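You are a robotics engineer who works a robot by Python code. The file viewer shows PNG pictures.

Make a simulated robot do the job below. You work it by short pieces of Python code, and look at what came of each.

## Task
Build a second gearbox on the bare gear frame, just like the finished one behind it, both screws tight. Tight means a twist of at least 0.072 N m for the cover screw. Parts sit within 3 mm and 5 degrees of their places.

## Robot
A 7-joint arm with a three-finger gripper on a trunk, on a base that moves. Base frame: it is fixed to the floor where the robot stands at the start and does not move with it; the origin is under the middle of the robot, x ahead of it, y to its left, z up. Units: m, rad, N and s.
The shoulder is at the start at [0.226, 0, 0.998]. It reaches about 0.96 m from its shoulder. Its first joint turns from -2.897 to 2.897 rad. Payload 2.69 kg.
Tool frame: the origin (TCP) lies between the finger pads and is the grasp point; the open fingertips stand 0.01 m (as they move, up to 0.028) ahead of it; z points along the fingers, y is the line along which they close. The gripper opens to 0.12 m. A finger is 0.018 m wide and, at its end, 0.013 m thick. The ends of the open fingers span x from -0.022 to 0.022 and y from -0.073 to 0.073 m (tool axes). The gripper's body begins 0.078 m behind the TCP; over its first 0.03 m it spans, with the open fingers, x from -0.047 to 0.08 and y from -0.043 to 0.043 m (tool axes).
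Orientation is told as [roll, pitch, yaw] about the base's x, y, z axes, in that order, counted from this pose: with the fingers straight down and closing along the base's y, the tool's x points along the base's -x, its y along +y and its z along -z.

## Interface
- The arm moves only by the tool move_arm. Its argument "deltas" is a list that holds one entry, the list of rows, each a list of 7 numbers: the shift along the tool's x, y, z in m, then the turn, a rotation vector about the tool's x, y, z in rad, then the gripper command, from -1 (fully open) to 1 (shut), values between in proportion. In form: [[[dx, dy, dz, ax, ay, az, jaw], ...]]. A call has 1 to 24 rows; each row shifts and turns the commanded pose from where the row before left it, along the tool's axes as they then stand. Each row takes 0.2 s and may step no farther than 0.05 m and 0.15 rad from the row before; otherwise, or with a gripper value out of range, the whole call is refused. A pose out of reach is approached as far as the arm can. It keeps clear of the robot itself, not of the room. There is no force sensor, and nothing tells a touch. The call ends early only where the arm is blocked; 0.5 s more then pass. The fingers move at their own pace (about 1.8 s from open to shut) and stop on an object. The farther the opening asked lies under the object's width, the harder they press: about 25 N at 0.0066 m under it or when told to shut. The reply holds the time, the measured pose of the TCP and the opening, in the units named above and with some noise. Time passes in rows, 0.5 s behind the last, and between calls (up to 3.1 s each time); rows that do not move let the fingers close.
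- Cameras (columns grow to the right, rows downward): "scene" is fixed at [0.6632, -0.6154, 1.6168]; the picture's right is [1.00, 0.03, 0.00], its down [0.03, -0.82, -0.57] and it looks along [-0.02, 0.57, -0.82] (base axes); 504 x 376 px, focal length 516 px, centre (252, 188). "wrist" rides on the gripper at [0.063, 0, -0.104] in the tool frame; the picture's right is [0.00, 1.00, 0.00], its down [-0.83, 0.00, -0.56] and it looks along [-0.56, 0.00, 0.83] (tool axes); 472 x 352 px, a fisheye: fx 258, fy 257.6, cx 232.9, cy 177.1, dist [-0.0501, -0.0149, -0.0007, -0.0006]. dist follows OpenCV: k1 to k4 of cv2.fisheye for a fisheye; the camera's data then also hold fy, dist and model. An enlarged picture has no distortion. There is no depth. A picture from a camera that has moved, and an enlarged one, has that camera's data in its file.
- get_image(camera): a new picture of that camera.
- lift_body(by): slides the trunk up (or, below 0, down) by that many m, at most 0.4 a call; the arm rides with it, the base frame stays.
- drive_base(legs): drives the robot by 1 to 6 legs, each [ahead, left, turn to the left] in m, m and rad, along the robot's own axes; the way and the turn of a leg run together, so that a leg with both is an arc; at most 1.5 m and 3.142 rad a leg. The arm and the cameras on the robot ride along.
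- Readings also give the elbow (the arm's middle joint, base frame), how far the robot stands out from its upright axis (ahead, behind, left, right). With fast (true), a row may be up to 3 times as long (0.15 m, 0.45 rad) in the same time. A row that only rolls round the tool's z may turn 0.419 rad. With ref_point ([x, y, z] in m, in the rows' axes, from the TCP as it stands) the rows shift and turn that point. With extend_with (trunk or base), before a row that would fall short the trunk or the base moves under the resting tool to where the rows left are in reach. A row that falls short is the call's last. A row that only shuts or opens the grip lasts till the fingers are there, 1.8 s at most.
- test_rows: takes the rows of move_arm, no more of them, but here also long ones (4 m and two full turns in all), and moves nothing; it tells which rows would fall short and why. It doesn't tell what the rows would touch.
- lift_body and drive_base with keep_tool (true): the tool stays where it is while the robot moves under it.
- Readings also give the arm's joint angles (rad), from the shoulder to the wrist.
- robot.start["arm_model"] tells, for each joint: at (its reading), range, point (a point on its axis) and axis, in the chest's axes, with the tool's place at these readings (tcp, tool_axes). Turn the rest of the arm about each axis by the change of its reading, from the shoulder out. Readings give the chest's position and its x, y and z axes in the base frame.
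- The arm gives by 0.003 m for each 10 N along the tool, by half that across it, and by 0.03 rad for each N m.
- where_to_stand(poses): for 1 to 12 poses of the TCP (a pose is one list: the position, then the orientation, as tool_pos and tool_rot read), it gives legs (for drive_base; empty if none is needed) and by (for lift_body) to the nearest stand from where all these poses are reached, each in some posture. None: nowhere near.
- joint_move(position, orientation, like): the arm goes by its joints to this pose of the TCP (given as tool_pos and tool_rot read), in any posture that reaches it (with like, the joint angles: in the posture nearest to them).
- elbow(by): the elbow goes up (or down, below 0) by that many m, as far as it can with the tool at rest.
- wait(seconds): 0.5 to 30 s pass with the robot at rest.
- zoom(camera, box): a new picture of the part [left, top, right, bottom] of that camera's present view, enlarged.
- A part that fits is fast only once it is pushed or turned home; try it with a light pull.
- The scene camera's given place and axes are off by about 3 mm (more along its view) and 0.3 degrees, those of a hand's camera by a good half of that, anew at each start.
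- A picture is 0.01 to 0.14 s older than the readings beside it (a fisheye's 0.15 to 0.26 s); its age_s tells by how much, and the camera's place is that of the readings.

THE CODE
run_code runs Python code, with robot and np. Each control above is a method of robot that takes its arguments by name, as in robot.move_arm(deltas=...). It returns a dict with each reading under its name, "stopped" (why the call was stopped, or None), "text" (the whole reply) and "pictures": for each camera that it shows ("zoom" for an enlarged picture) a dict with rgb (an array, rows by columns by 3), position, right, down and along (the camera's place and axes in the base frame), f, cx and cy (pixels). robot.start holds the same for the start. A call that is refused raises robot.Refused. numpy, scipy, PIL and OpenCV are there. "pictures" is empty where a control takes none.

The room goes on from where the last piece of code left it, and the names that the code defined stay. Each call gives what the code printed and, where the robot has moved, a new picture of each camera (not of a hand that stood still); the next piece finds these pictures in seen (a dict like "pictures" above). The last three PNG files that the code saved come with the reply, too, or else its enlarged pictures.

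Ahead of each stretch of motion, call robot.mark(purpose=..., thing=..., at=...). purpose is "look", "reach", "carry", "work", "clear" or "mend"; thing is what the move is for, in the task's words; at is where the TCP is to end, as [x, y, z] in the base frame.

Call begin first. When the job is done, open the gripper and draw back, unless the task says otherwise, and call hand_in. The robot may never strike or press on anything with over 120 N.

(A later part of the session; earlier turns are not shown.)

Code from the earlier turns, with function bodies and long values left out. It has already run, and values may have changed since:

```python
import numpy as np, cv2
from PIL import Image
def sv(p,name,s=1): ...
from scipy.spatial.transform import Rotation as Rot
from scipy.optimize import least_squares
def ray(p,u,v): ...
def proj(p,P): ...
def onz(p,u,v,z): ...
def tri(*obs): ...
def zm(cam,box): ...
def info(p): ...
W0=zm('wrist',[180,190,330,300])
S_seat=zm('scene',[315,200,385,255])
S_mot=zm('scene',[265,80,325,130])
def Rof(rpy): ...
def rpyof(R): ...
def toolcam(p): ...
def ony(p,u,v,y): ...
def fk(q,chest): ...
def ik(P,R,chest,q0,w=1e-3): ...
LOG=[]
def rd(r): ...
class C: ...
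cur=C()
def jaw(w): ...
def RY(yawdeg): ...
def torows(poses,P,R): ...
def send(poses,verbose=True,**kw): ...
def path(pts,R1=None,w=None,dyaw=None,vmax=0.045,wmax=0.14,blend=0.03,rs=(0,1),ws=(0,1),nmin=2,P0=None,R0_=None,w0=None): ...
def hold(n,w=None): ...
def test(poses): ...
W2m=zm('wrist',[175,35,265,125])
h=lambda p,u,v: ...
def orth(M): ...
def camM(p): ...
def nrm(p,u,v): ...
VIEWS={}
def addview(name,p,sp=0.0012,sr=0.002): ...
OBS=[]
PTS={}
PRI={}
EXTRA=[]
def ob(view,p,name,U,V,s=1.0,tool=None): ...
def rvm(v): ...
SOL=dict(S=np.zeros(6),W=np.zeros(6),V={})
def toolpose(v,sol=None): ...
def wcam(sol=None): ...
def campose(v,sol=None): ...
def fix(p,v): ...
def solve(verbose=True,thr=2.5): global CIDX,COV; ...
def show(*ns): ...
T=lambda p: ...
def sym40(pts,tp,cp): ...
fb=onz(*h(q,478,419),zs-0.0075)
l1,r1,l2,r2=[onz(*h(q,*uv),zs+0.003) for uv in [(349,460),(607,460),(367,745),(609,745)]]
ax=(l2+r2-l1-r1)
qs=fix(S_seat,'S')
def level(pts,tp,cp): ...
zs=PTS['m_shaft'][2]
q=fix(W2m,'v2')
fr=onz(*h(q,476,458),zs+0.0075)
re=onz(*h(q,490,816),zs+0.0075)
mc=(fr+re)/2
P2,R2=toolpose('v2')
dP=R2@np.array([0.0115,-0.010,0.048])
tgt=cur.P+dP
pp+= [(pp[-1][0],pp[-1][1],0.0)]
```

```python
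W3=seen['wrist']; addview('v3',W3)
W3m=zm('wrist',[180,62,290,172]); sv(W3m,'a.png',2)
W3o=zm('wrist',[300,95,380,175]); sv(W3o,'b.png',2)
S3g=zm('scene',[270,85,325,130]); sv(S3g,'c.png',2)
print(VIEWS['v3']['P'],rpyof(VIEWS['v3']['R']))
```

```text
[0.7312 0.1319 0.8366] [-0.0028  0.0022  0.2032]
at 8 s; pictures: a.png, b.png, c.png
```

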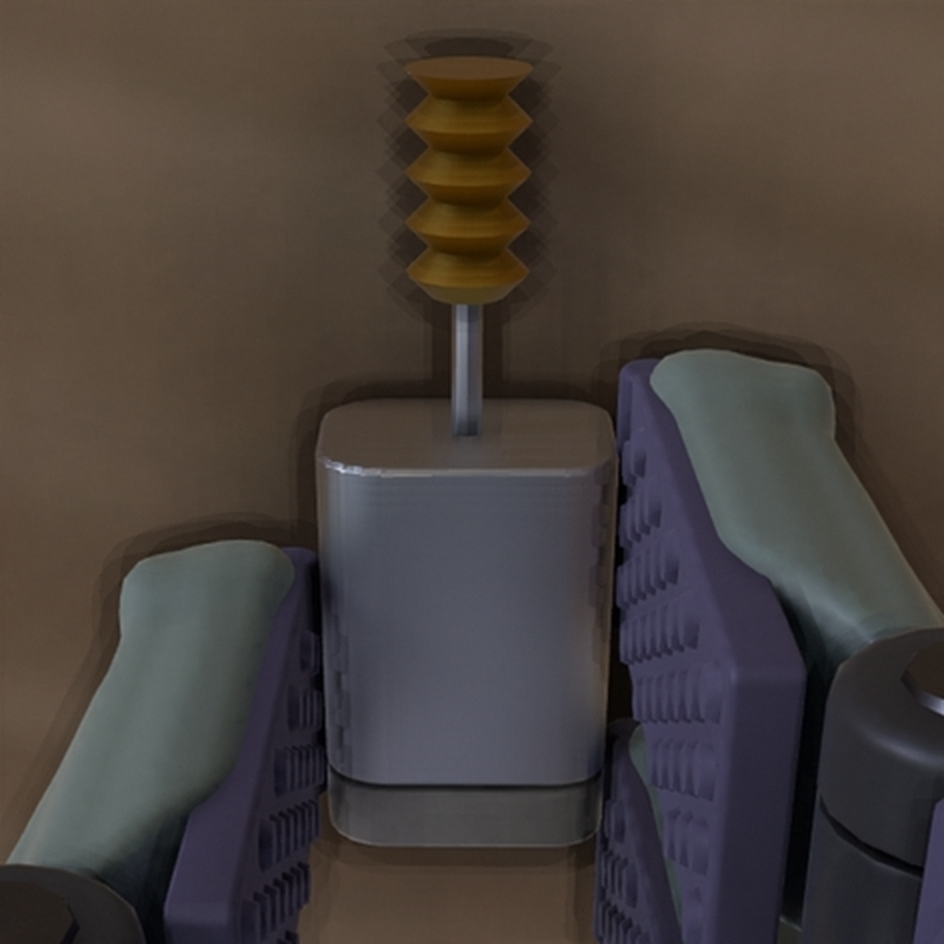

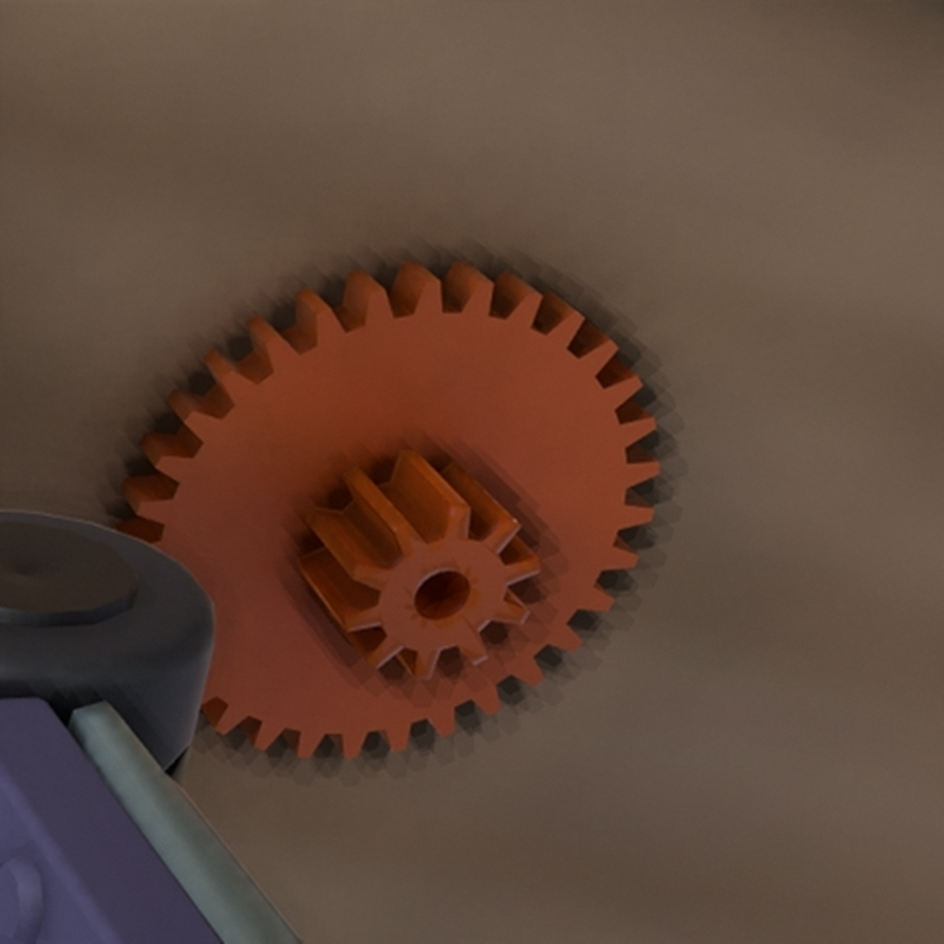

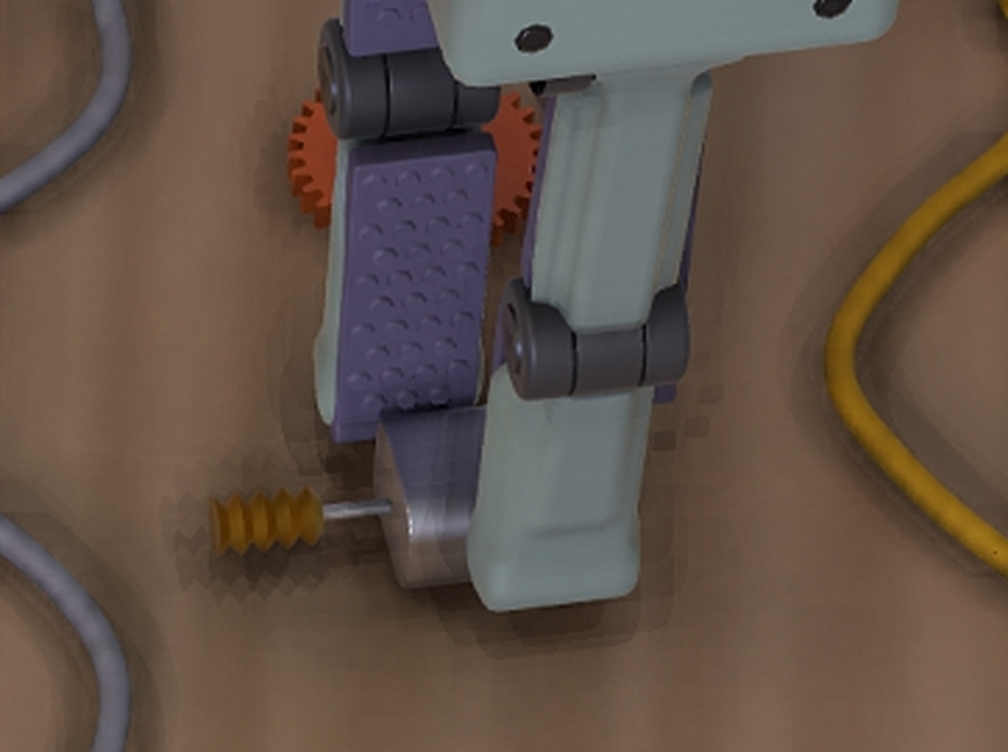

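```python
OBS[:]=[o for o in OBS if not(o['view']=='S' and o['tool']=='v2') and o['name'] not in('knA40','knT40','bA1')]
VIEWS['v2']['sp']=0.003; VIEWS['v1']['sp']=0.003; VIEWS['v1']['sr']=0.003
def sym40(pts,tp,cp):
    a1,a2,t1,t2=[pts[k] for k in('tA1','tA2','tT1','tT2')]
    return np.array([a1[0]-0.022,a2[0]-0.004,t1[0]-.009,t2[0]+.009,a1[1]-a2[1],a1[2]-a2[2],a1[1]+t1[1],a1[2]-t1[2],a2[1]+t2[1],a2[2]-t2[2]])/0.0003
ob('T',W3m,'tA20',621,368,s=2); ob('S',S3g,'tA20',334,441,s=2,tool='v3'); PRI['tA20']=([0.022,0.010,0.0272],[0.0003,0.0004,0.001])
ob('T',W3m,'bA20',732,678,s=2); ob('S',S3g,'bA20',355,163,s=2,tool='v3')
ob('T',W3m,'tT20',314,553,s=2); PRI['tT20']=([0.009,-0.010,0.0272],[0.0003,0.0004,0.001])
ob('T',W3m,'tB20',610,725,s=2); PRI['tB20']=([-0.004,0.010,0.0272],[0.0003,0.0004,0.001])
ob('T',W3m,'mh_shaft',467,432,s=1.5); ob('S',S3g,'mh_shaft',390,506,s=2,tool='v3')
ob('T',W3m,'mh_worm',469,68,s=1.5); ob('S',S3g,'mh_worm',214,525,s=2,tool='v3')
ob('v3',W3o,'orange0',442,595,s=1.5)
def c3(pts,tp,cp):
    P,R=tp['v3']; return np.array([(P+R@pts['mh_shaft'])[2]-pts['m_shaft'][2],(P+R@pts['mh_worm'])[2]-pts['m_worm'][2],pts['tA20'][2]-pts['tT20'][2],pts['tA20'][2]-pts['tB20'][2],pts['mh_shaft'][1],pts['mh_worm'][1]])/0.0003
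EXTRA[:]=[sym40,level,c3]
solve(); show(); print(SOL['V'])
q=fix(W3m,'T'); zs=PTS['mh_shaft'][2]
fr=onz(*h(q,467,474),zs-0.0075); re=onz(*h(q,466,846),zs-0.0075); print(fr,re,(fr+re)/2,onz(*h(q,467,399),zs+0.0075),onz(*h(q,317,470),zs-0.0035),onz(*h(q,617,470),zs-0.0035))
```

```text
rms 0.31 S [-0.0014  0.0006 -0.0011 -0.0026  0.0033  0.0016] W [-0.0021 -0.0008  0.0004  0.0006 -0.0016  0.0007]
outliers []
Traceback (most recent call last):
  File "code20", line 16, in <module>
    solve(); show(); print(SOL['V'])
             ~~~~^^
  File "code13", line 69, in show
    i=CIDX[n]; print(n,PTS[n],'sd mm',(np.sqrt(np.diag(COV)[i:i+3])*1e3).round(2))
      ~~~~^^^
KeyError: 'bA1'
at 8 s; pictures: none, as the robot has not moved
```

```python
for n in list(PTS):
    if n not in CIDX: del PTS[n]
show(); print(SOL['V'])
q=fix(W3m,'T'); zs=PTS['mh_shaft'][2]
fr=onz(*h(q,467,474),zs-0.0075); re=onz(*h(q,466,846),zs-0.0075); print(fr,re,(fr+re)/2,onz(*h(q,467,399),zs+0.0075),onz(*h(q,317,470),zs-0.0035),onz(*h(q,617,470),zs-0.0035))
MOT_T=(fr+re)/2+[0,0,0.015]
qs=fix(S_seat,'S')
zp=PTS['m_shaft'][2]-0.0075; print('table',zp)
for z in [zp+0.009,zp+0.011]: print('seat',[onz(*h(qs,*uv),z) for uv in [(434,292),(596,296),(446,438),(610,441),(408,315),(413,416),(630,322),(637,424)]])
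print(toolpose('v3')[0]-cur.P)
```

```text
bA20 [ 0.0217  0.0119 -0.0198] sd mm [0.57 0.35 1.2 ]
blue0 [ 0.681  -0.3251  0.8116] sd mm [1.56 1.33 1.65]
m_shaft [0.7144 0.129  0.807 ] sd mm [1.16 1.22 1.43]
m_worm [0.6922 0.1245 0.807 ] sd mm [1.14 1.22 1.43]
mh_shaft [ 0.017  -0.      0.0293] sd mm [0.43 0.19 1.05]
mh_worm [0.0397 0.0001 0.0292] sd mm [0.4  0.19 1.06]
orange0 [0.7188 0.1954 0.8116] sd mm [1.2  1.41 1.64]
pin1 [ 0.7914 -0.1567  0.8423] sd mm [1.35 1.32 1.99]
pin2 [ 0.8018 -0.175   0.8423] sd mm [1.39 1.31 1.98]
pin3 [ 0.7922 -0.196   0.8423] sd mm [1.39 1.29 1.98]
pin4 [ 0.8028 -0.2188  0.8352] sd mm [1.67 1.36 2.16]
post+ [ 0.7953 -0.1209  0.8381] sd mm [1.34 1.38 2.05]
post- [ 0.7953 -0.2536  0.8381] sd mm [1.61 1.32 2.04]
red0 [ 0.7199 -0.2269  0.8258] sd mm [1.52 1.28 2.08]
rivet- [ 0.7991 -0.2759  0.8038] sd mm [1.77 1.36 2.27]
s1 [ 0.733  -0.2893  0.8181] sd mm [1.47 1.26 1.88]
s2 [ 0.7289 -0.3213  0.8182] sd mm [1.52 1.29 1.88]
tA1 [0.022  0.0231 0.0275] sd mm [0.21 0.26 0.69]
tA2 [0.004  0.0231 0.0275] sd mm [0.23 0.25 0.7 ]
tA20 [0.022  0.0101 0.0272] sd mm [0.24 0.25 0.53]
tB20 [-0.004   0.0103  0.0271] sd mm [0.25 0.28 0.55]
tT1 [ 0.009  -0.0231  0.0275] sd mm [0.23 0.28 0.73]
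tT2 [-0.009  -0.0231  0.0275] sd mm [0.25 0.28 0.73]
tT20 [ 0.0091 -0.0104  0.0272] sd mm [0.25 0.28 0.56]
white0 [ 0.6597 -0.2074  0.8116] sd mm [1.39 1.22 1.66]
{'v0': array([ 0.0005, -0.0005,  0.0002, -0.0007, -0.0003, -0.0001]), 'v1': array([-0.0007,  0.0008,  0.0003,  0.0012, -0.0001, -0.0012]), 'v2': array([ 0.0004,  0.0013,  0.0011,  0.    , -0.    ,  0.0003]), 'v3': array([-0.0002,  0.0001, -0.0004,  0.    , -0.0001, -0.0001])}
[ 0.0167 -0.      0.0218] [-0.0111 -0.      0.0218] [ 0.0028 -0.      0.0218] [0.0169 0.     0.0368] [ 0.0155 -0.0101  0.0258] [0.0155 0.01   0.0258]
table 0.7994689320118168
seat [array([ 0.8106, -0.1285,  0.8085]), array([ 0.8321, -0.1284,  0.8085]), array([ 0.8107, -0.1508,  0.8085]), array([ 0.8321, -0.1505,  0.8085]), array([ 0.807 , -0.1322,  0.8085]), array([ 0.8066, -0.1476,  0.8085]), array([ 0.8362, -0.1323,  0.8085]), array([ 0.8359, -0.1478,  0.8085])]
seat [array([ 0.8103, -0.1297,  0.8105]), array([ 0.8316, -0.1297,  0.8105]), array([ 0.8104, -0.1519,  0.8105]), array([ 0.8317, -0.1516,  0.8105]), array([ 0.8066, -0.1334,  0.8105]), array([ 0.8063, -0.1487,  0.8105]), array([ 0.8358, -0.1335,  0.8105]), array([ 0.8354, -0.149 ,  0.8105])]
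[ 0.0026  0.0022 -0.0009]
at 8 s; pictures: none, as the robot has not moved
```

```python
qs=fix(S_seat,'S'); z=0.8035
pb=onz(*h(qs,313,257),z); print('post base',pb,onz(*h(qs,268,257),z),onz(*h(qs,358,257),z))
a=onz(*h(qs,389,431),z);b=onz(*h(qs,411,431),z);c=onz(*h(qs,633,439),z);e=onz(*h(qs,654,439),z); print(a,b,c,e,(b+c)/2-pb)
a=onz(*h(qs,441,471),z);b=onz(*h(qs,609,475),z);c=onz(*h(qs,430,314),z);e=onz(*h(qs,595,317),z); print(a,b,c,e,(a+b)/2-pb)
q=fix(W3m,'T')
# finger A outline: outer side of the tip shell
for uv in [(690,350),(760,355),(825,378)]:
    print([onz(*h(q,*uv),zz) for zz in (0.026,0.022)])
qg=fix(S3g,'S'); P3,R3=toolpose('v3')
def ontool(p,u,v,ax,val,P,R):
    o,dd=ray(p,u,v); o=R.T@(o-P); dd=R.T@dd; return o+dd*(val-o[ax])/dd[ax]
print([ontool(*h(qg,*uv),1,0.016,P3,R3) for uv in [(314,370),(330,250)]])
print([ontool(*h(qg,*uv),1,-0.017,P3,R3) for uv in [(468,550),(640,540),(483,450),(645,450)]])
```

```text
post base [ 0.7957 -0.1206  0.8035] [ 0.7897 -0.1208  0.8035] [ 0.8017 -0.1204  0.8035]
[ 0.8042 -0.1471  0.8035] [ 0.8071 -0.147   0.8035] [ 0.8362 -0.1472  0.8035] [ 0.839  -0.1471  0.8035] [ 0.0259 -0.0265  0.    ]
[ 0.8106 -0.1529  0.8035] [ 0.8326 -0.1528  0.8035] [ 0.8108 -0.129   0.8035] [ 0.8327 -0.1287  0.8035] [ 0.0259 -0.0322  0.    ]
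[array([0.0234, 0.0144, 0.026 ]), array([0.0246, 0.0139, 0.022 ])]
[array([0.0231, 0.019 , 0.026 ]), array([0.0243, 0.0184, 0.022 ])]
[array([0.0216, 0.0233, 0.026 ]), array([0.0228, 0.0226, 0.022 ])]
[array([0.0239, 0.016 , 0.0202]), array([ 0.023 ,  0.016 , -0.0009])]
[array([ 0.0113, -0.017 ,  0.0202]), array([-0.0107, -0.017 ,  0.0225]), array([ 0.0106, -0.017 ,  0.0024]), array([-0.01  , -0.017 ,  0.0061])]
at 8 s; pictures: none, as the robot has not moved
```

```python
def seq(*steps):
    """steps: dicts of path arguments, or ('jaw',w), or ('hold',n); each begins where the last ended"""
    out=[];P,R,w=cur.P,cur.R,cur.w
    for s in steps:
        if isinstance(s,dict): pp=path(P0=P,R0_=R,w0=w,**s)
        elif s[0]=='jaw': pp=[(P,R,s[1])]
        else: pp=[(P,R,w)]*s[1]
        out+=pp;P,R,w=pp[-1]
    return out
OFF=np.array([0.0026,0.0022,-0.0009])
g=cur.P+cur.R@np.array([-0.003,0,0.001])
robot.mark(purpose='mend',thing='motor',at=list(g+OFF))
r=send(seq(('jaw',0.027),dict(pts=[g],nmin=2),('hold',1),('jaw',0.0)))
hov=np.array([0.8215+0.0058,-0.140,0.874])-OFF
robot.mark(purpose='carry',thing='motor',at=[0.8273,-0.140,0.840])
pp=seq(dict(pts=[g+[0,0,0.055],hov+[0,0.02,0.018],hov],R1=RY(0),rs=(0.15,0.85)),('hold',2))
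r=send(pp)
```

```text
t 9.5 cmd [0.7314 0.1304 0.8361] err mm [1.2 2.2 0.1] rot err [-0.0033  0.0014 -0.0047] open 0.02 q [-1.566, 1.651, 1.424, 1.962, 1.436, 1.676, 2.538] elbow [0.3914, 0.2416, 1.0315] chest [0.2547, -0.1173, 0.9957]
t 12.0 cmd [ 0.8247 -0.1422  0.8749] err mm [-1.1  0.4 -1.7] rot err [0.003 0.    0.002] open 0.02 q [-0.906, 1.777, 1.426, 1.876, 1.332, 1.646, 2.15] elbow [0.5993, 0.1392, 1.0754] chest [0.2547, -0.1173, 0.9957]
at 12 s; pictures: scene, wrist
```

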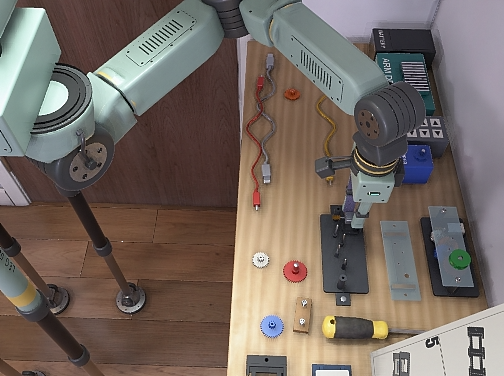

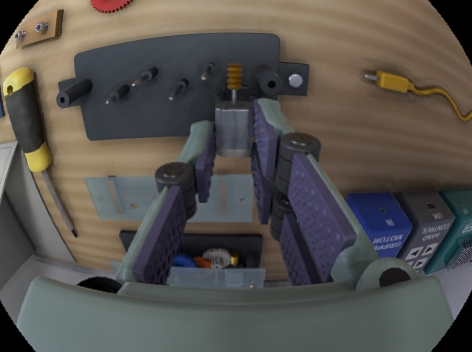

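```python
W4=seen['wrist']; addview('v4',W4)
W4m=zm('wrist',[190,45,315,170]); sv(W4m,'a.png',2)
W4p=zm('wrist',[125,35,225,135]); sv(W4p,'b.png',2)
W4q=zm('wrist',[50,50,145,145]); sv(W4q,'c.png',2)
S4=zm('scene',[320,185,385,245])
print(VIEWS['v4']['P'],rpyof(VIEWS['v4']['R']))
```

```text
[ 0.8232 -0.1432  0.8748] [ 0.0007 -0.0016  0.0063]
at 12 s; pictures: a.png, b.png, c.png
```

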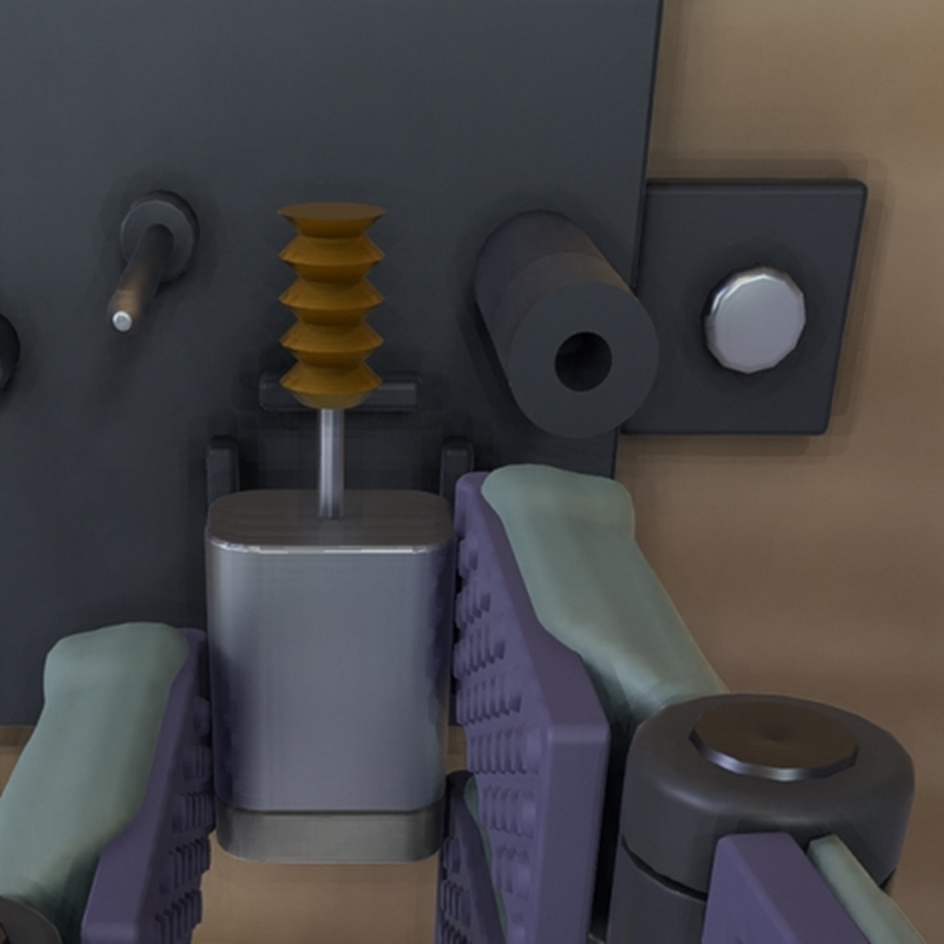

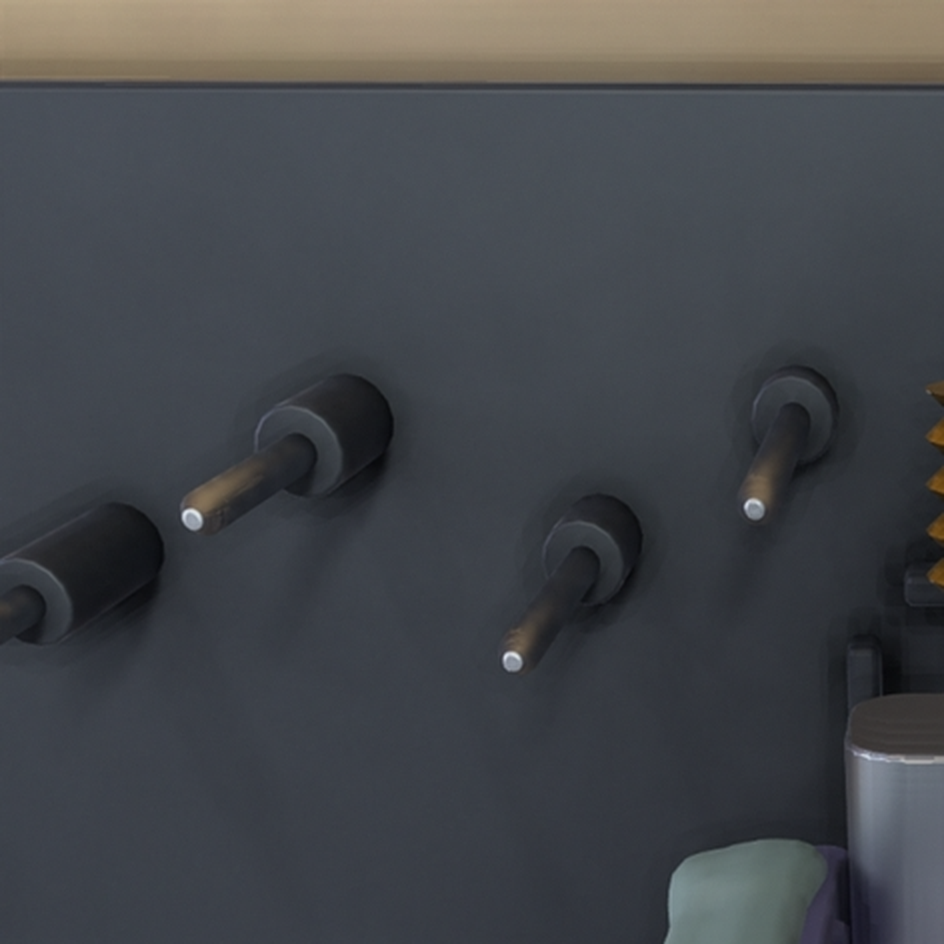

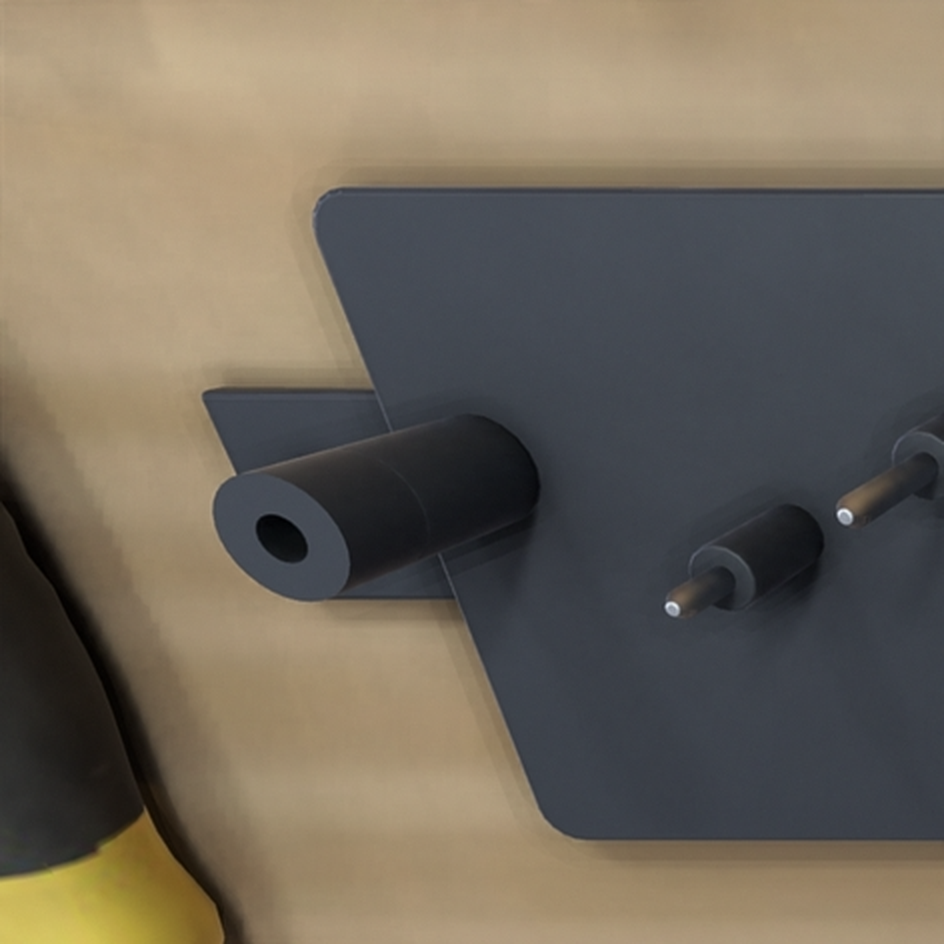

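```python
sv(S4,'a.png',2)
W4c=zm('wrist',[75,150,185,260]); sv(W4c,'b.png',2)
W4f=zm('wrist',[170,200,280,300]); sv(W4f,'c.png',2)
```

```text
at 12 s; pictures: a.png, b.png, c.png
```

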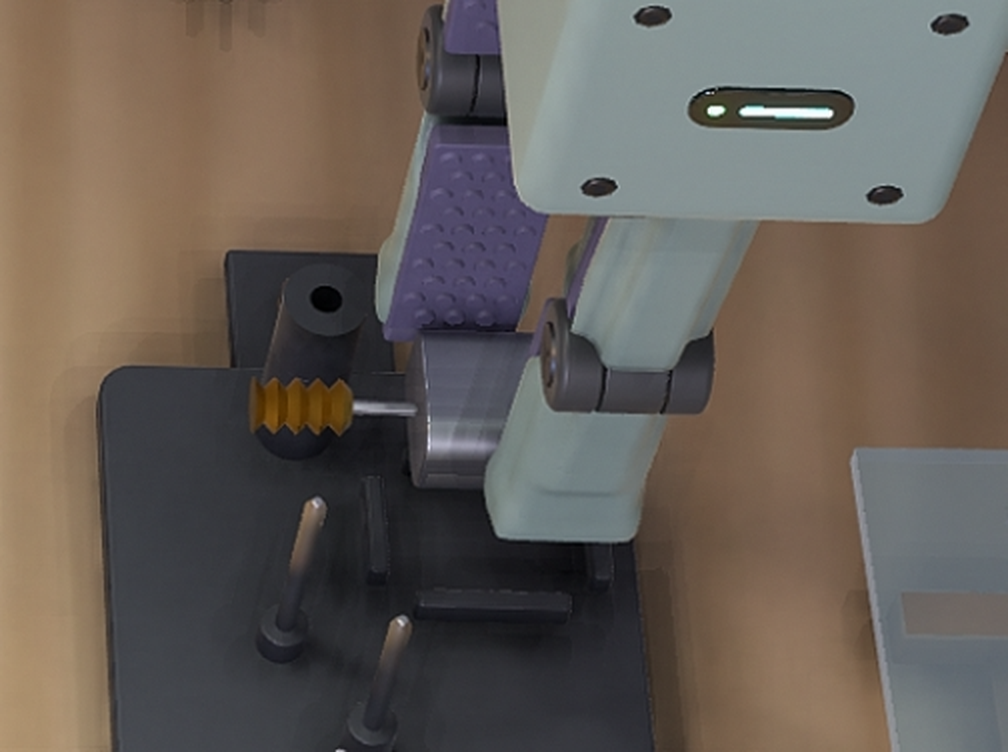

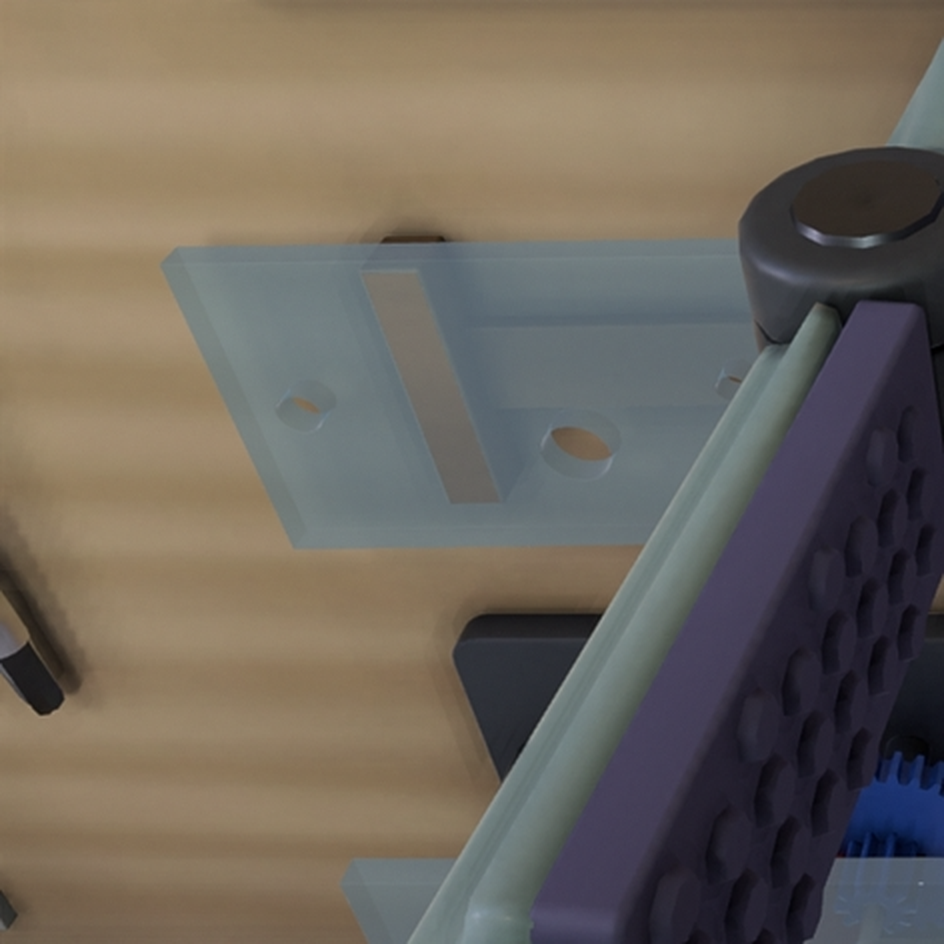

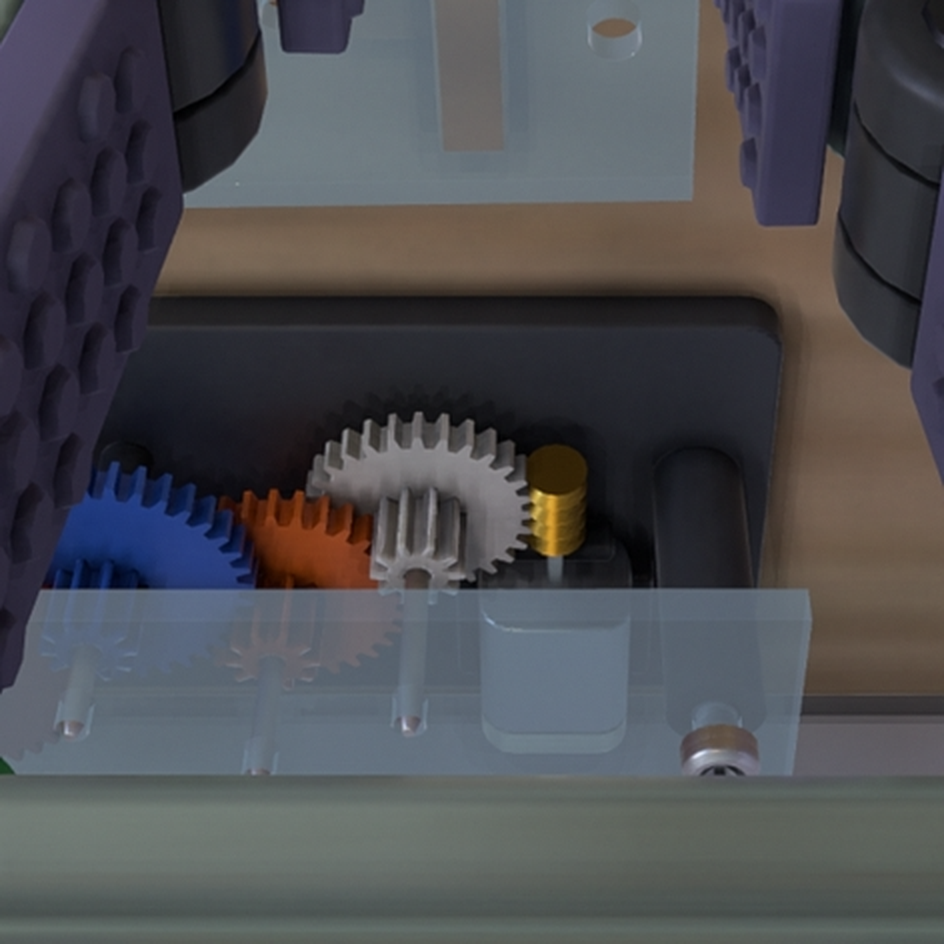

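```python
for p,L in [(W4m,[('post+',584,361),('pin1',122,321)]),(W4p,[('pin1',754,508),('pin2',513,661),('pin3',192,518)]),(W4q,[('pin3',845,516),('pin4',672,608),('post-',282,538)])]:
    for n,U,V in L: ob('v4',p,n,U,V,s=0.8)
ob('v4',W4m,'rivet+',755,321,s=1.5); ob('v0',W0,'rivet+',739,500,s=1.0)
for n,U,V in [('post+',326,299),('pin1',317,502),('pin2',402,621)]: ob('S',S4,n,U,V,s=1.5)
ob('S',S4,'tA20',387,339,s=2,tool='v4')
ob('T',W4m,'mh2_shaft',330,515,s=1.5); ob('S',S4,'mh2_shaft',416,410,s=2,tool='v4')
ob('T',W4m,'mh2_worm',331,211,s=1.5); ob('S',S4,'mh2_worm',253,405,s=2,tool='v4')
solve(); show('post+','post-','pin1','pin2','pin3','pin4','rivet+','rivet-','mh2_shaft','mh2_worm','mh_shaft','m_shaft'); print(SOL['V'])
P4,R4=toolpose('v4'); print(P4,rpyof(R4),P4-cur.P)
q=fix(W4m,'T'); zs=PTS['mh2_shaft'][2]
fr=onz(*h(q,329,551),zs-0.0075); re=onz(*h(q,328,862),zs-0.0075); print(fr,re,(fr+re)/2)
MOT_T=(fr+re)/2+[0,0,0.015]; print('motor bottom',P4+R4@MOT_T)
q=fix(W4m,'v4'); qs=fix(S_seat,'S')
print('wall -x top, left end',tri(h(q,262,396),h(qs,402,416)),'right end',tri(h(q,417,396),h(qs,398,315)))
print('wall -y top, near end',tri(h(q,222,448),h(qs,446,443)),'wall +y',tri(h(q,457,450),h(qs,434,287)))
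```

```text
rms 0.33 S [-0.0017 -0.0002 -0.0016 -0.0015  0.0034  0.0018] W [-0.002  -0.0008  0.0008  0.0005 -0.0036  0.0023]
outliers []
post+ [ 0.7943 -0.1223  0.8404] sd mm [0.94 0.92 1.38]
post- [ 0.7944 -0.2547  0.8404] sd mm [1.03 1.01 1.37]
pin1 [ 0.7903 -0.1584  0.8451] sd mm [0.94 0.89 1.35]
pin2 [ 0.8009 -0.1766  0.845 ] sd mm [0.96 0.9  1.34]
pin3 [ 0.7911 -0.1976  0.8451] sd mm [0.96 0.91 1.34]
pin4 [ 0.8016 -0.2202  0.8379] sd mm [1.02 0.97 1.41]
rivet+ [ 0.7982 -0.1006  0.8067] sd mm [1.09 1.06 2.02]
rivet- [ 0.7982 -0.277   0.8063] sd mm [1.44 1.1  1.8 ]
mh2_shaft [ 0.0183 -0.0001  0.0297] sd mm [0.55 0.28 1.48]
mh2_worm [ 0.041  -0.      0.0296] sd mm [0.45 0.28 1.52]
mh_shaft [0.017 0.    0.029] sd mm [0.42 0.19 1.02]
m_shaft [0.7138 0.1286 0.8077] sd mm [1.02 1.16 1.3 ]
{'v0': array([ 0.0006, -0.0008,  0.0006, -0.0008, -0.001 , -0.0006]), 'v1': array([-0.0012,  0.0005,  0.001 ,  0.0016, -0.0003, -0.0014]), 'v2': array([-0.0002,  0.0008,  0.0009,  0.    ,  0.    ,  0.0002]), 'v3': array([-0.0006, -0.0002,  0.0001,  0.    ,  0.    , -0.0003]), 'v4': array([ 0.0005,  0.0009, -0.0008,  0.0001, -0.0001, -0.0001])}
[ 0.8237 -0.1424  0.874 ] [ 0.0007 -0.0017  0.0062] [-0.001  -0.0002 -0.0009]
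[ 0.0178 -0.0002  0.0222] [-0.0099 -0.0002  0.0222] [ 0.004  -0.0002  0.0222]
motor bottom [ 0.8198 -0.1426  0.8368]
wall -x top, left end (array([ 0.8044, -0.149 ,  0.811 ]), [0.0001, 0.0001]) right end (array([ 0.8045, -0.1338,  0.8111]), [0.0002, 0.0002])
wall -y top, near end (array([ 0.8096, -0.153 ,  0.8112]), [0.0001, 0.0001]) wall +y (array([ 0.8095, -0.1297,  0.8117]), [0.0001, 0.0001])
at 12 s; pictures: none, as the robot has not moved
```

```python
def fkl(L):
    Rc=orth(np.array(L['chest axes']).T); p,R,_=fk(np.array(L['joint angles']),np.zeros(3)); return np.array(L['chest position'])+Rc@p,Rc@R
for L in LOG:
    if 'cmdP' in L:
        p,R=fkl(L); print(L['t'],L['cmdP'],'fk-cmd',((p-L['cmdP'])*1e3).round(1),Rot.from_matrix(R@L['cmdR'].T).as_rotvec().round(4),'read-cmd',((np.array(L['tool_pos'])-L['cmdP'])*1e3).round(1),Rot.from_matrix(Rof(L['tool_rot'])@L['cmdR'].T).as_rotvec().round(4),L['chest axes'][0])
for v in VIEWS: P,R=toolpose(v); print(v,P,rpyof(R))
print(r['text'])
```

```text
5.6 [0.738 0.142 0.885] fk-cmd [2.5 3.  0.4] [-0.0018  0.0014 -0.0022] read-cmd [ 2.7  2.5 -0.1] [-0.0017  0.0037 -0.003 ] [1.0, 0.0043, 0.0]
7.7 [0.7285 0.1298 0.8371] fk-cmd [ 2.2  2.7 -0.8] [-0.003   0.0026 -0.0018] read-cmd [ 3.2  1.8 -1.4] [-0.0029 -0.0006 -0.0047] [1.0, 0.0043, 0.0]
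9.5 [0.7314 0.1304 0.8361] fk-cmd [0.3 1.9 0.3] [-0.0035  0.0024 -0.0019] read-cmd [1.2 2.2 0.1] [-0.0033  0.0014 -0.0047] [1.0, 0.0043, 0.0]
12.0 [ 0.8247 -0.1422  0.8749] fk-cmd [-1.3  1.3 -1.2] [ 0.0027 -0.0004  0.0024] read-cmd [-1.1  0.4 -1.7] [0.003 0.    0.002] [1.0, 0.0044, 0.0]
v0 [ 0.3975 -0.2656  1.0637] [ 0.0007 -0.001   0.0034]
v1 [ 0.527  -0.3816  1.0638] [ 0.0006 -0.0007  0.0075]
v2 [0.7404 0.1447 0.8854] [-0.003   0.0036  0.1933]
v3 [0.7306 0.1317 0.8366] [-0.0027  0.0022  0.2029]
v4 [ 0.8237 -0.1424  0.874 ] [ 0.0007 -0.0017  0.0062]
t: 12.0
tool_pos: [0.8236, -0.1418, 0.8732]
tool_rot: [0.003, 0.0, 0.002]
opening: 0.02
joint angles: [-0.906, 1.777, 1.426, 1.876, 1.332, 1.646, 2.15]
elbow: [0.5993, 0.1392, 1.0754]
joints allow a turn about the tool's z of: [0.873, -5.236]
trunk travel left (down, up): [-0.575, 0.038]
robot x, y, heading: [0.1261, -0.1197, 0.003]
stands out: [0.745, 0.306, 0.323, 0.306]
chest position: [0.2547, -0.1173, 0.9957]
chest axes: [[1.0, 0.0044, 0.0], [-0.0044, 1.0, 0.0], [0.0, 0.0, 1.0]]
at 12 s; pictures: none, as the robot has not moved
```

```python
t1=cur.P+[0.0013,0.0012,-0.005]; t2=cur.P+[0.0013,0.0012,-0.023]
r=send(seq(dict(pts=[t1,t2],vmax=0.008,blend=0.003),('hold',2)))
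def fkrep():
    L=LOG[-1]; p,R=fkl(L); print('fk',p,'fk-cmd',((p-L['cmdP'])*1e3).round(1),Rot.from_matrix(R@L['cmdR'].T).as_rotvec().round(4))
fkrep()
W5=robot.get_image(camera='wrist')['pictures']['wrist']; addview('v5',W5)
def around(cam,view,base,X,half,half2=None):
    """enlarged picture around the 3D point(s) X"""
    uv=np.atleast_2d(proj(fix(base,view),X)); c=(uv.min(0)+uv.max(0))/2; hh=(uv.max(0)-uv.min(0))/2+half
    H,Wd=base['rgb'].shape[:2]
    return zm(cam,[max(0,c[0]-hh[0]),max(0,c[1]-hh[1]),min(Wd,c[0]+hh[0]),min(H,c[1]+hh[1])])
W5m=zm('wrist',[180,65,320,185]); sv(W5m,'a.png',2)
W5p=around('wrist','v5',W5,[PTS['pin3'],PTS['post-'],PTS['pin2']],10); sv(W5p,'b.png',2)
S5=zm('scene',[320,195,385,255]); sv(S5,'c.png',2)
```

```text
t 13.3 cmd [ 0.826  -0.141   0.8519] err mm [ 0.1  0.2 -1.3] rot err [0.003 0.    0.002] open 0.02 q [-0.904, 1.749, 1.464, 1.883, 1.368, 1.618, 2.152] elbow [0.6003, 0.1398, 1.062] chest [0.2547, -0.1173, 0.9957]
fk [ 0.826  -0.1404  0.8512] fk-cmd [ 0.   0.6 -0.7] [0.0013 0.0013 0.0008]
at 13 s; pictures: scene, wrist, a.png, b.png, c.png
```

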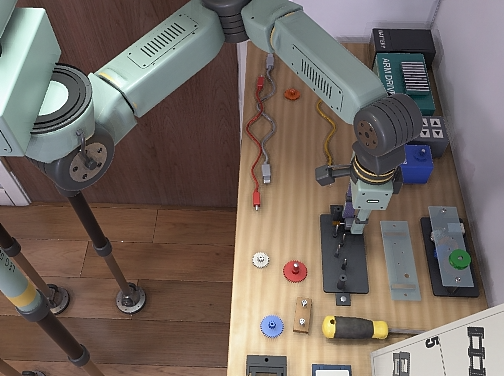

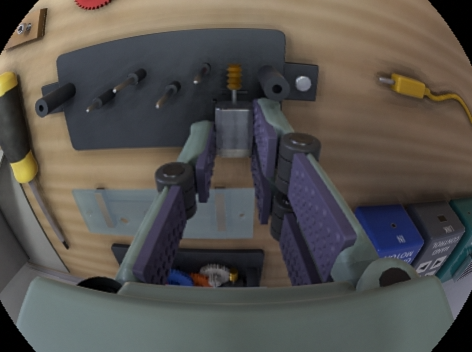

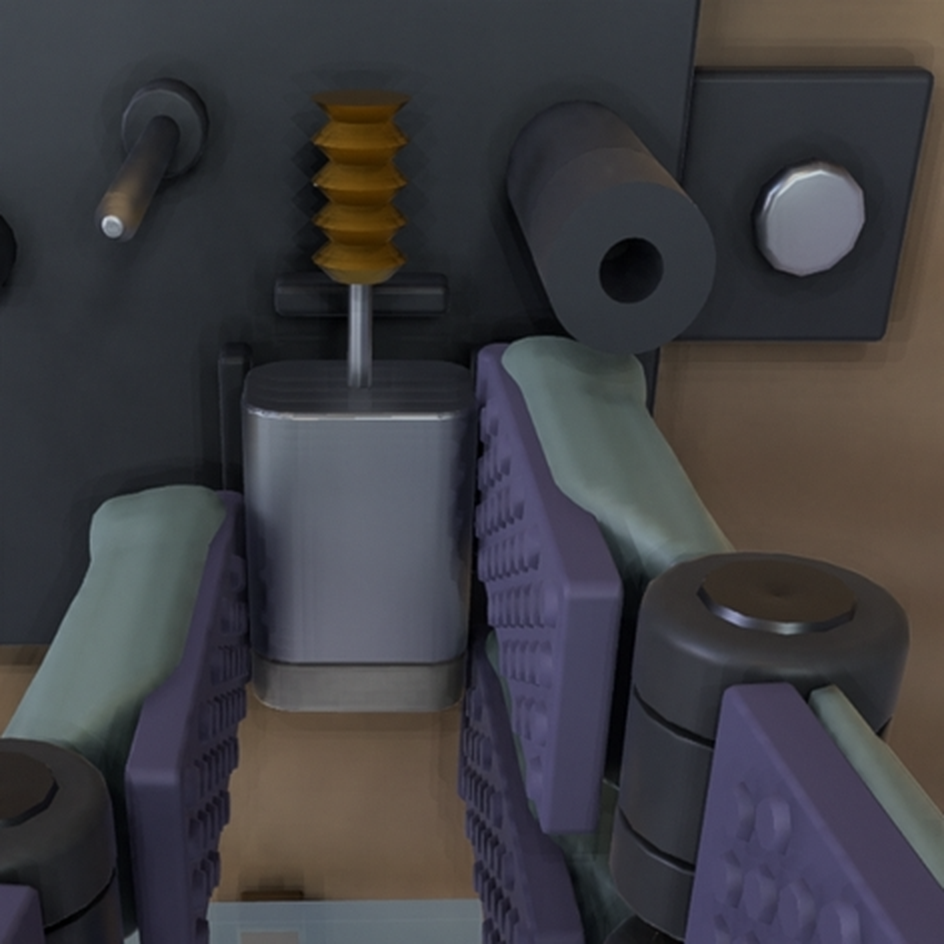

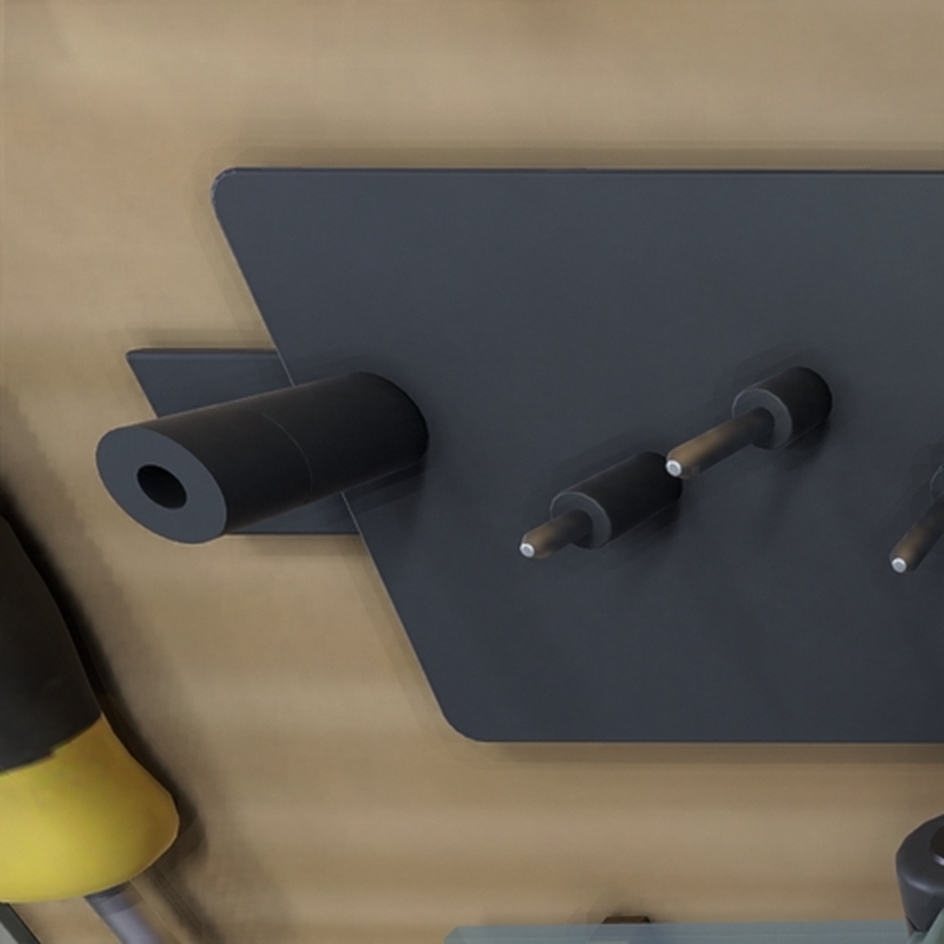

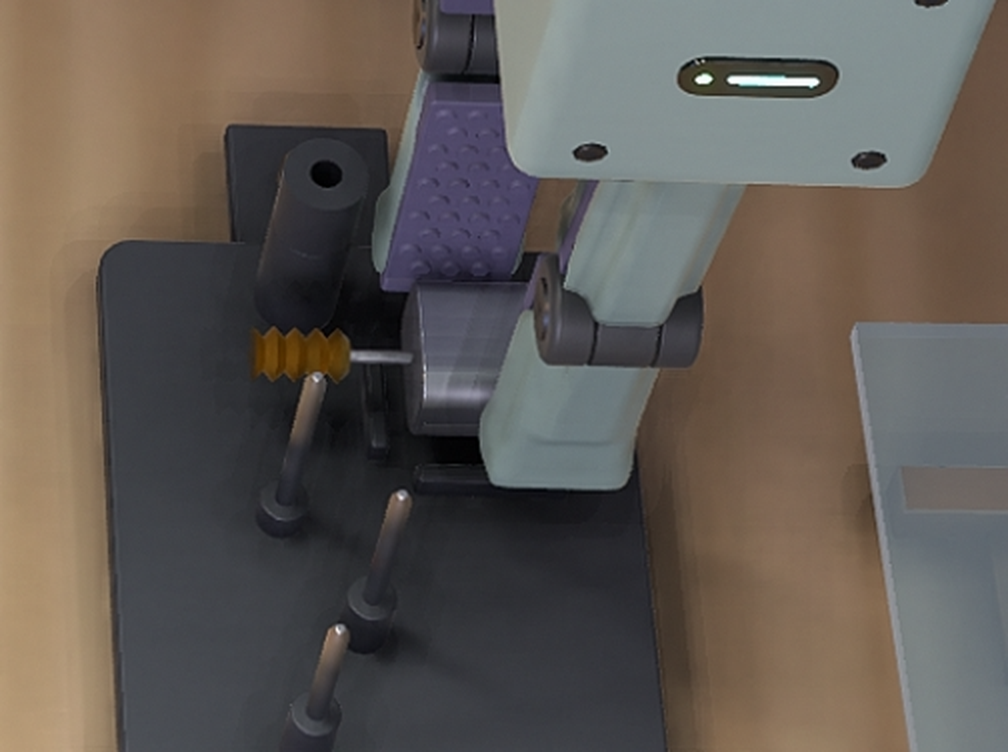

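```python
for p,L in [(W5m,[('post+',632,270),('pin1',113,226)]),(W5p,[('pin2',899,564),('pin3',674,467),('pin4',527,549),('post-',162,486)])]:
    for n,U,V in L: ob('v5',p,n,U,V,s=0.8)
ob('v5',W5m,'rivet+',811,220,s=1.5)
ob('S',S5,'tA20',383,290,s=2,tool='v5'); ob('S',S5,'mh2_shaft',411,357,s=2,tool='v5'); ob('S',S5,'mh2_worm',252,353,s=2,tool='v5')
for n,U,V in [('pin2',402,496),('pin3',340,630),('post+',325,174)]: ob('S',S5,n,U,V,s=1.5)
ob('T',W5m,'mh2_shaft',359,384,s=1.5)
solve(); show('post+','post-','pin1','pin2','pin3','pin4','mh2_shaft'); print(SOL['V'])
for v in('v4','v5'): P,R=toolpose(v); print(P,rpyof(R))
P5,R5=toolpose('v5')
q=fix(W5m,'T'); zs=PTS['mh2_shaft'][2]
fr=onz(*h(q,358,418),zs-0.0075); re=onz(*h(q,357,713),zs-0.0075); MOT_T=(fr+re)/2+[0,0,0.015]; print(MOT_T,'motor bottom',P5+R5@MOT_T)
q=fix(W4m,'v4'); qs=fix(S_seat,'S'); q5=fix(W5m,'v5')
print('wall -x',tri(h(q,262,396),h(qs,402,416),h(q5,276,298)),tri(h(q,417,396),h(qs,398,315),h(q5,446,298)))
print('wall +x',onz(*h(qs,638,322),0.8112),onz(*h(qs,646,426),0.8112))
```

```text
rms 0.38 S [-0.0026  0.0003 -0.0019 -0.0019  0.0032  0.0011] W [-0.0022 -0.0008  0.0009  0.0001 -0.0024  0.002 ]
outliers []
post+ [ 0.7938 -0.122   0.8398] sd mm [0.8  0.74 1.17]
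post- [ 0.794  -0.2544  0.8398] sd mm [0.88 0.87 1.16]
pin1 [ 0.7899 -0.1582  0.8446] sd mm [0.8  0.72 1.14]
pin2 [ 0.8004 -0.1764  0.8445] sd mm [0.82 0.74 1.13]
pin3 [ 0.7907 -0.1973  0.8446] sd mm [0.82 0.76 1.13]
pin4 [ 0.8012 -0.2199  0.8373] sd mm [0.86 0.82 1.21]
mh2_shaft [ 0.0185 -0.0001  0.029 ] sd mm [0.45 0.22 1.21]
{'v0': array([ 0.0005, -0.0007,  0.0006, -0.0007, -0.0009, -0.0005]), 'v1': array([-0.0013,  0.0007,  0.0008,  0.0016, -0.0002, -0.0014]), 'v2': array([-0.0004,  0.0007,  0.0009,  0.    ,  0.    ,  0.0002]), 'v3': array([-0.0009, -0.0002, -0.0001,  0.0001,  0.    , -0.0003]), 'v4': array([-0.    ,  0.0011, -0.0012,  0.0003,  0.    ,  0.    ]), 'v5': array([ 0.0011, -0.0002,  0.0005, -0.0002,  0.0002,  0.    ])}
[ 0.8231 -0.1421  0.8736] [ 0.001  -0.0016  0.0063]
[ 0.8262 -0.1411  0.8509] [0.0019 0.0008 0.0071]
[ 0.0041 -0.0002  0.0365] motor bottom [ 0.8221 -0.1413  0.8143]
wall -x (array([ 0.8038, -0.1487,  0.8104]), [0.0001, 0.0001, 0.0002]) (array([ 0.804 , -0.1334,  0.8103]), [0.0001, 0.0004, 0.0004])
wall +x [ 0.8357 -0.1339  0.8112] [ 0.8355 -0.1496  0.8112]
at 13 s; pictures: none, as the robot has not moved
```

```python
from PIL import ImageDraw
from scipy import ndimage as ndi
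KIND={'pin1':'tip','pin2':'tip','pin3':'tip','pin4':'tip','post+':'hole','post-':'hole'}
RAD={'tip':0.0007,'hole':0.002}
def patch(p,o,M,X,half,n=120,plane=True):
    """top-down (or facing) resampling of picture p around X, camera pose o,M; returns image and the 3D grid"""
    g=(np.arange(n)-(n-1)/2)*2*half/n
    G=np.array(X)+np.stack(np.meshgrid(g,-g),-1)@np.array([[1,0,0],[0,1.,0]])
    c=(G-o)@M; u=p['cx']+p['f']*c[...,0]/c[...,2]-0.5; v=p['cy']+p['f']*c[...,1]/c[...,2]-0.5
    return cv2.remap(p['rgb'],u.astype(np.float32),v.astype(np.float32),cv2.INTER_CUBIC),G
def blob(img,G,rad,sign,search):
    px=np.linalg.norm(G[0,1]-G[0,0]); g=img.astype(float).mean(2)*sign; n=len(g); k=rad/px
    yy,xx=np.mgrid[-int(1.7*k)-1:int(1.7*k)+2,-int(1.7*k)-1:int(1.7*k)+2]; rr=np.hypot(xx,yy)
    a=np.clip(k-rr+.5,0,1); b=np.clip(1.55*k-rr+.5,0,1)-a; K=a/a.sum()-b/b.sum()
    s=cv2.filter2D(g,-1,K); Y,X=np.mgrid[:n,:n]; s2=np.where(np.hypot(X-(n-1)/2,Y-(n-1)/2)*px<search,s,-1e9)
    i,j=np.unravel_index(s2.argmax(),s.shape); i=int(np.clip(i,1,n-2)); j=int(np.clip(j,1,n-2))
    di=0.5*(s[i-1,j]-s[i+1,j])/(s[i-1,j]-2*s[i,j]+s[i+1,j]-1e-9); dj=0.5*(s[i,j-1]-s[i,j+1])/(s[i,j-1]-2*s[i,j]+s[i,j+1]-1e-9)
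    di,dj=np.clip([di,dj],-1,1)
    return G[i,j]+(G[1,0]-G[0,0])*di+(G[0,1]-G[0,0])*dj,s[i,j],(j+dj,i+di)
def pnp(v,obs,w=None):
    def res(x):
        SOL['V'][v]=x; o,M=campose(v); X=np.array([M.T@(PTS[b['name']]-o) for b in obs]); X/=np.linalg.norm(X,axis=1)[:,None]
        D=np.array([b['d'] for b in obs]); return np.r_[((X-D)/np.array([b['s'] for b in obs])[:,None]).ravel(),x[:3]/VIEWS[v]['sp'],x[3:]/VIEWS[v]['sr']]
    s=least_squares(res,SOL['V'].get(v,np.zeros(6)),x_scale=1e-3,loss='soft_l1',f_scale=1.5); SOL['V'][v]=s.x
    return np.linalg.norm(s.fun[:-6].reshape(-1,3),axis=1)
def montage(tiles,name,cols=6):
    rows=(len(tiles)+cols-1)//cols; n=tiles[0].width; im=Image.new('RGB',(n*min(cols,len(tiles)),n*rows))
    for i,t in enumerate(tiles): im.paste(t,((i%cols)*n,(i//cols)*n))
    im.save(name)
def locate(v,names,out='m.png',search=0.003,keep=True):
    base=robot.get_image(camera='wrist')['pictures']['wrist']
    if v not in VIEWS: addview(v,base)
    globals()['B_'+v]=base; tiles=[]; obs=[]; pics={}
    for n in names:
        uv=proj(fix(base,v),PTS[n])
        if not(8<uv[0]<464 and 8<uv[1]<344): print(n,'out of view'); continue
        pics[n]=around('wrist',v,base,PTS[n],30)
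    for it in range(2):
        tiles=[];obs=[]
        for n,p in pics.items():
            o,M=campose(v); img,G=patch(p,o,M,PTS[n],0.007,160)
            X,sc,(j,i)=blob(img,G,RAD[KIND[n]],-1 if 'hole' in KIND[n] else 1,search if it==0 else 0.0012)
            dd=M.T@(X-o); obs.append(dict(view=v,name=n,d=dd/np.linalg.norm(dd),s=0.0005,tool=None,sc=sc))
            t=Image.fromarray(img); D=ImageDraw.Draw(t); D.line([j-4,i,j+4,i],'red'); D.line([j,i-4,j,i+4],'red'); D.text((2,2),f'{n} {sc:.0f}',fill='yellow'); tiles.append(t)
        good=[b for b in obs if b['sc']>8]; e=pnp(v,good)
    print(v,{b['name']:round(float(x),1) for b,x in zip(good,e)})
    if keep: OBS[:]=[o for o in OBS if not(o['view']==v and o['name'] in names)]+[b for b,x in zip(good,e) if x<4]
    if out: montage(tiles,out)
    P,R=toolpose(v); print(v,P,rpyof(R),'minus cmd mm',((P-cur.P)*1e3).round(2)); return P,R
P,R=locate('v5',list(KIND))
```

```text
v5 {'pin1': 0.9, 'pin2': 1.1, 'pin3': 0.9, 'pin4': 1.0, 'post+': 2.3, 'post-': 2.5}
v5 [ 0.8262 -0.1411  0.8511] [0.003  0.     0.0062] minus cmd mm [ 0.25 -0.07 -0.84]
at 13 s; pictures: m.png
```

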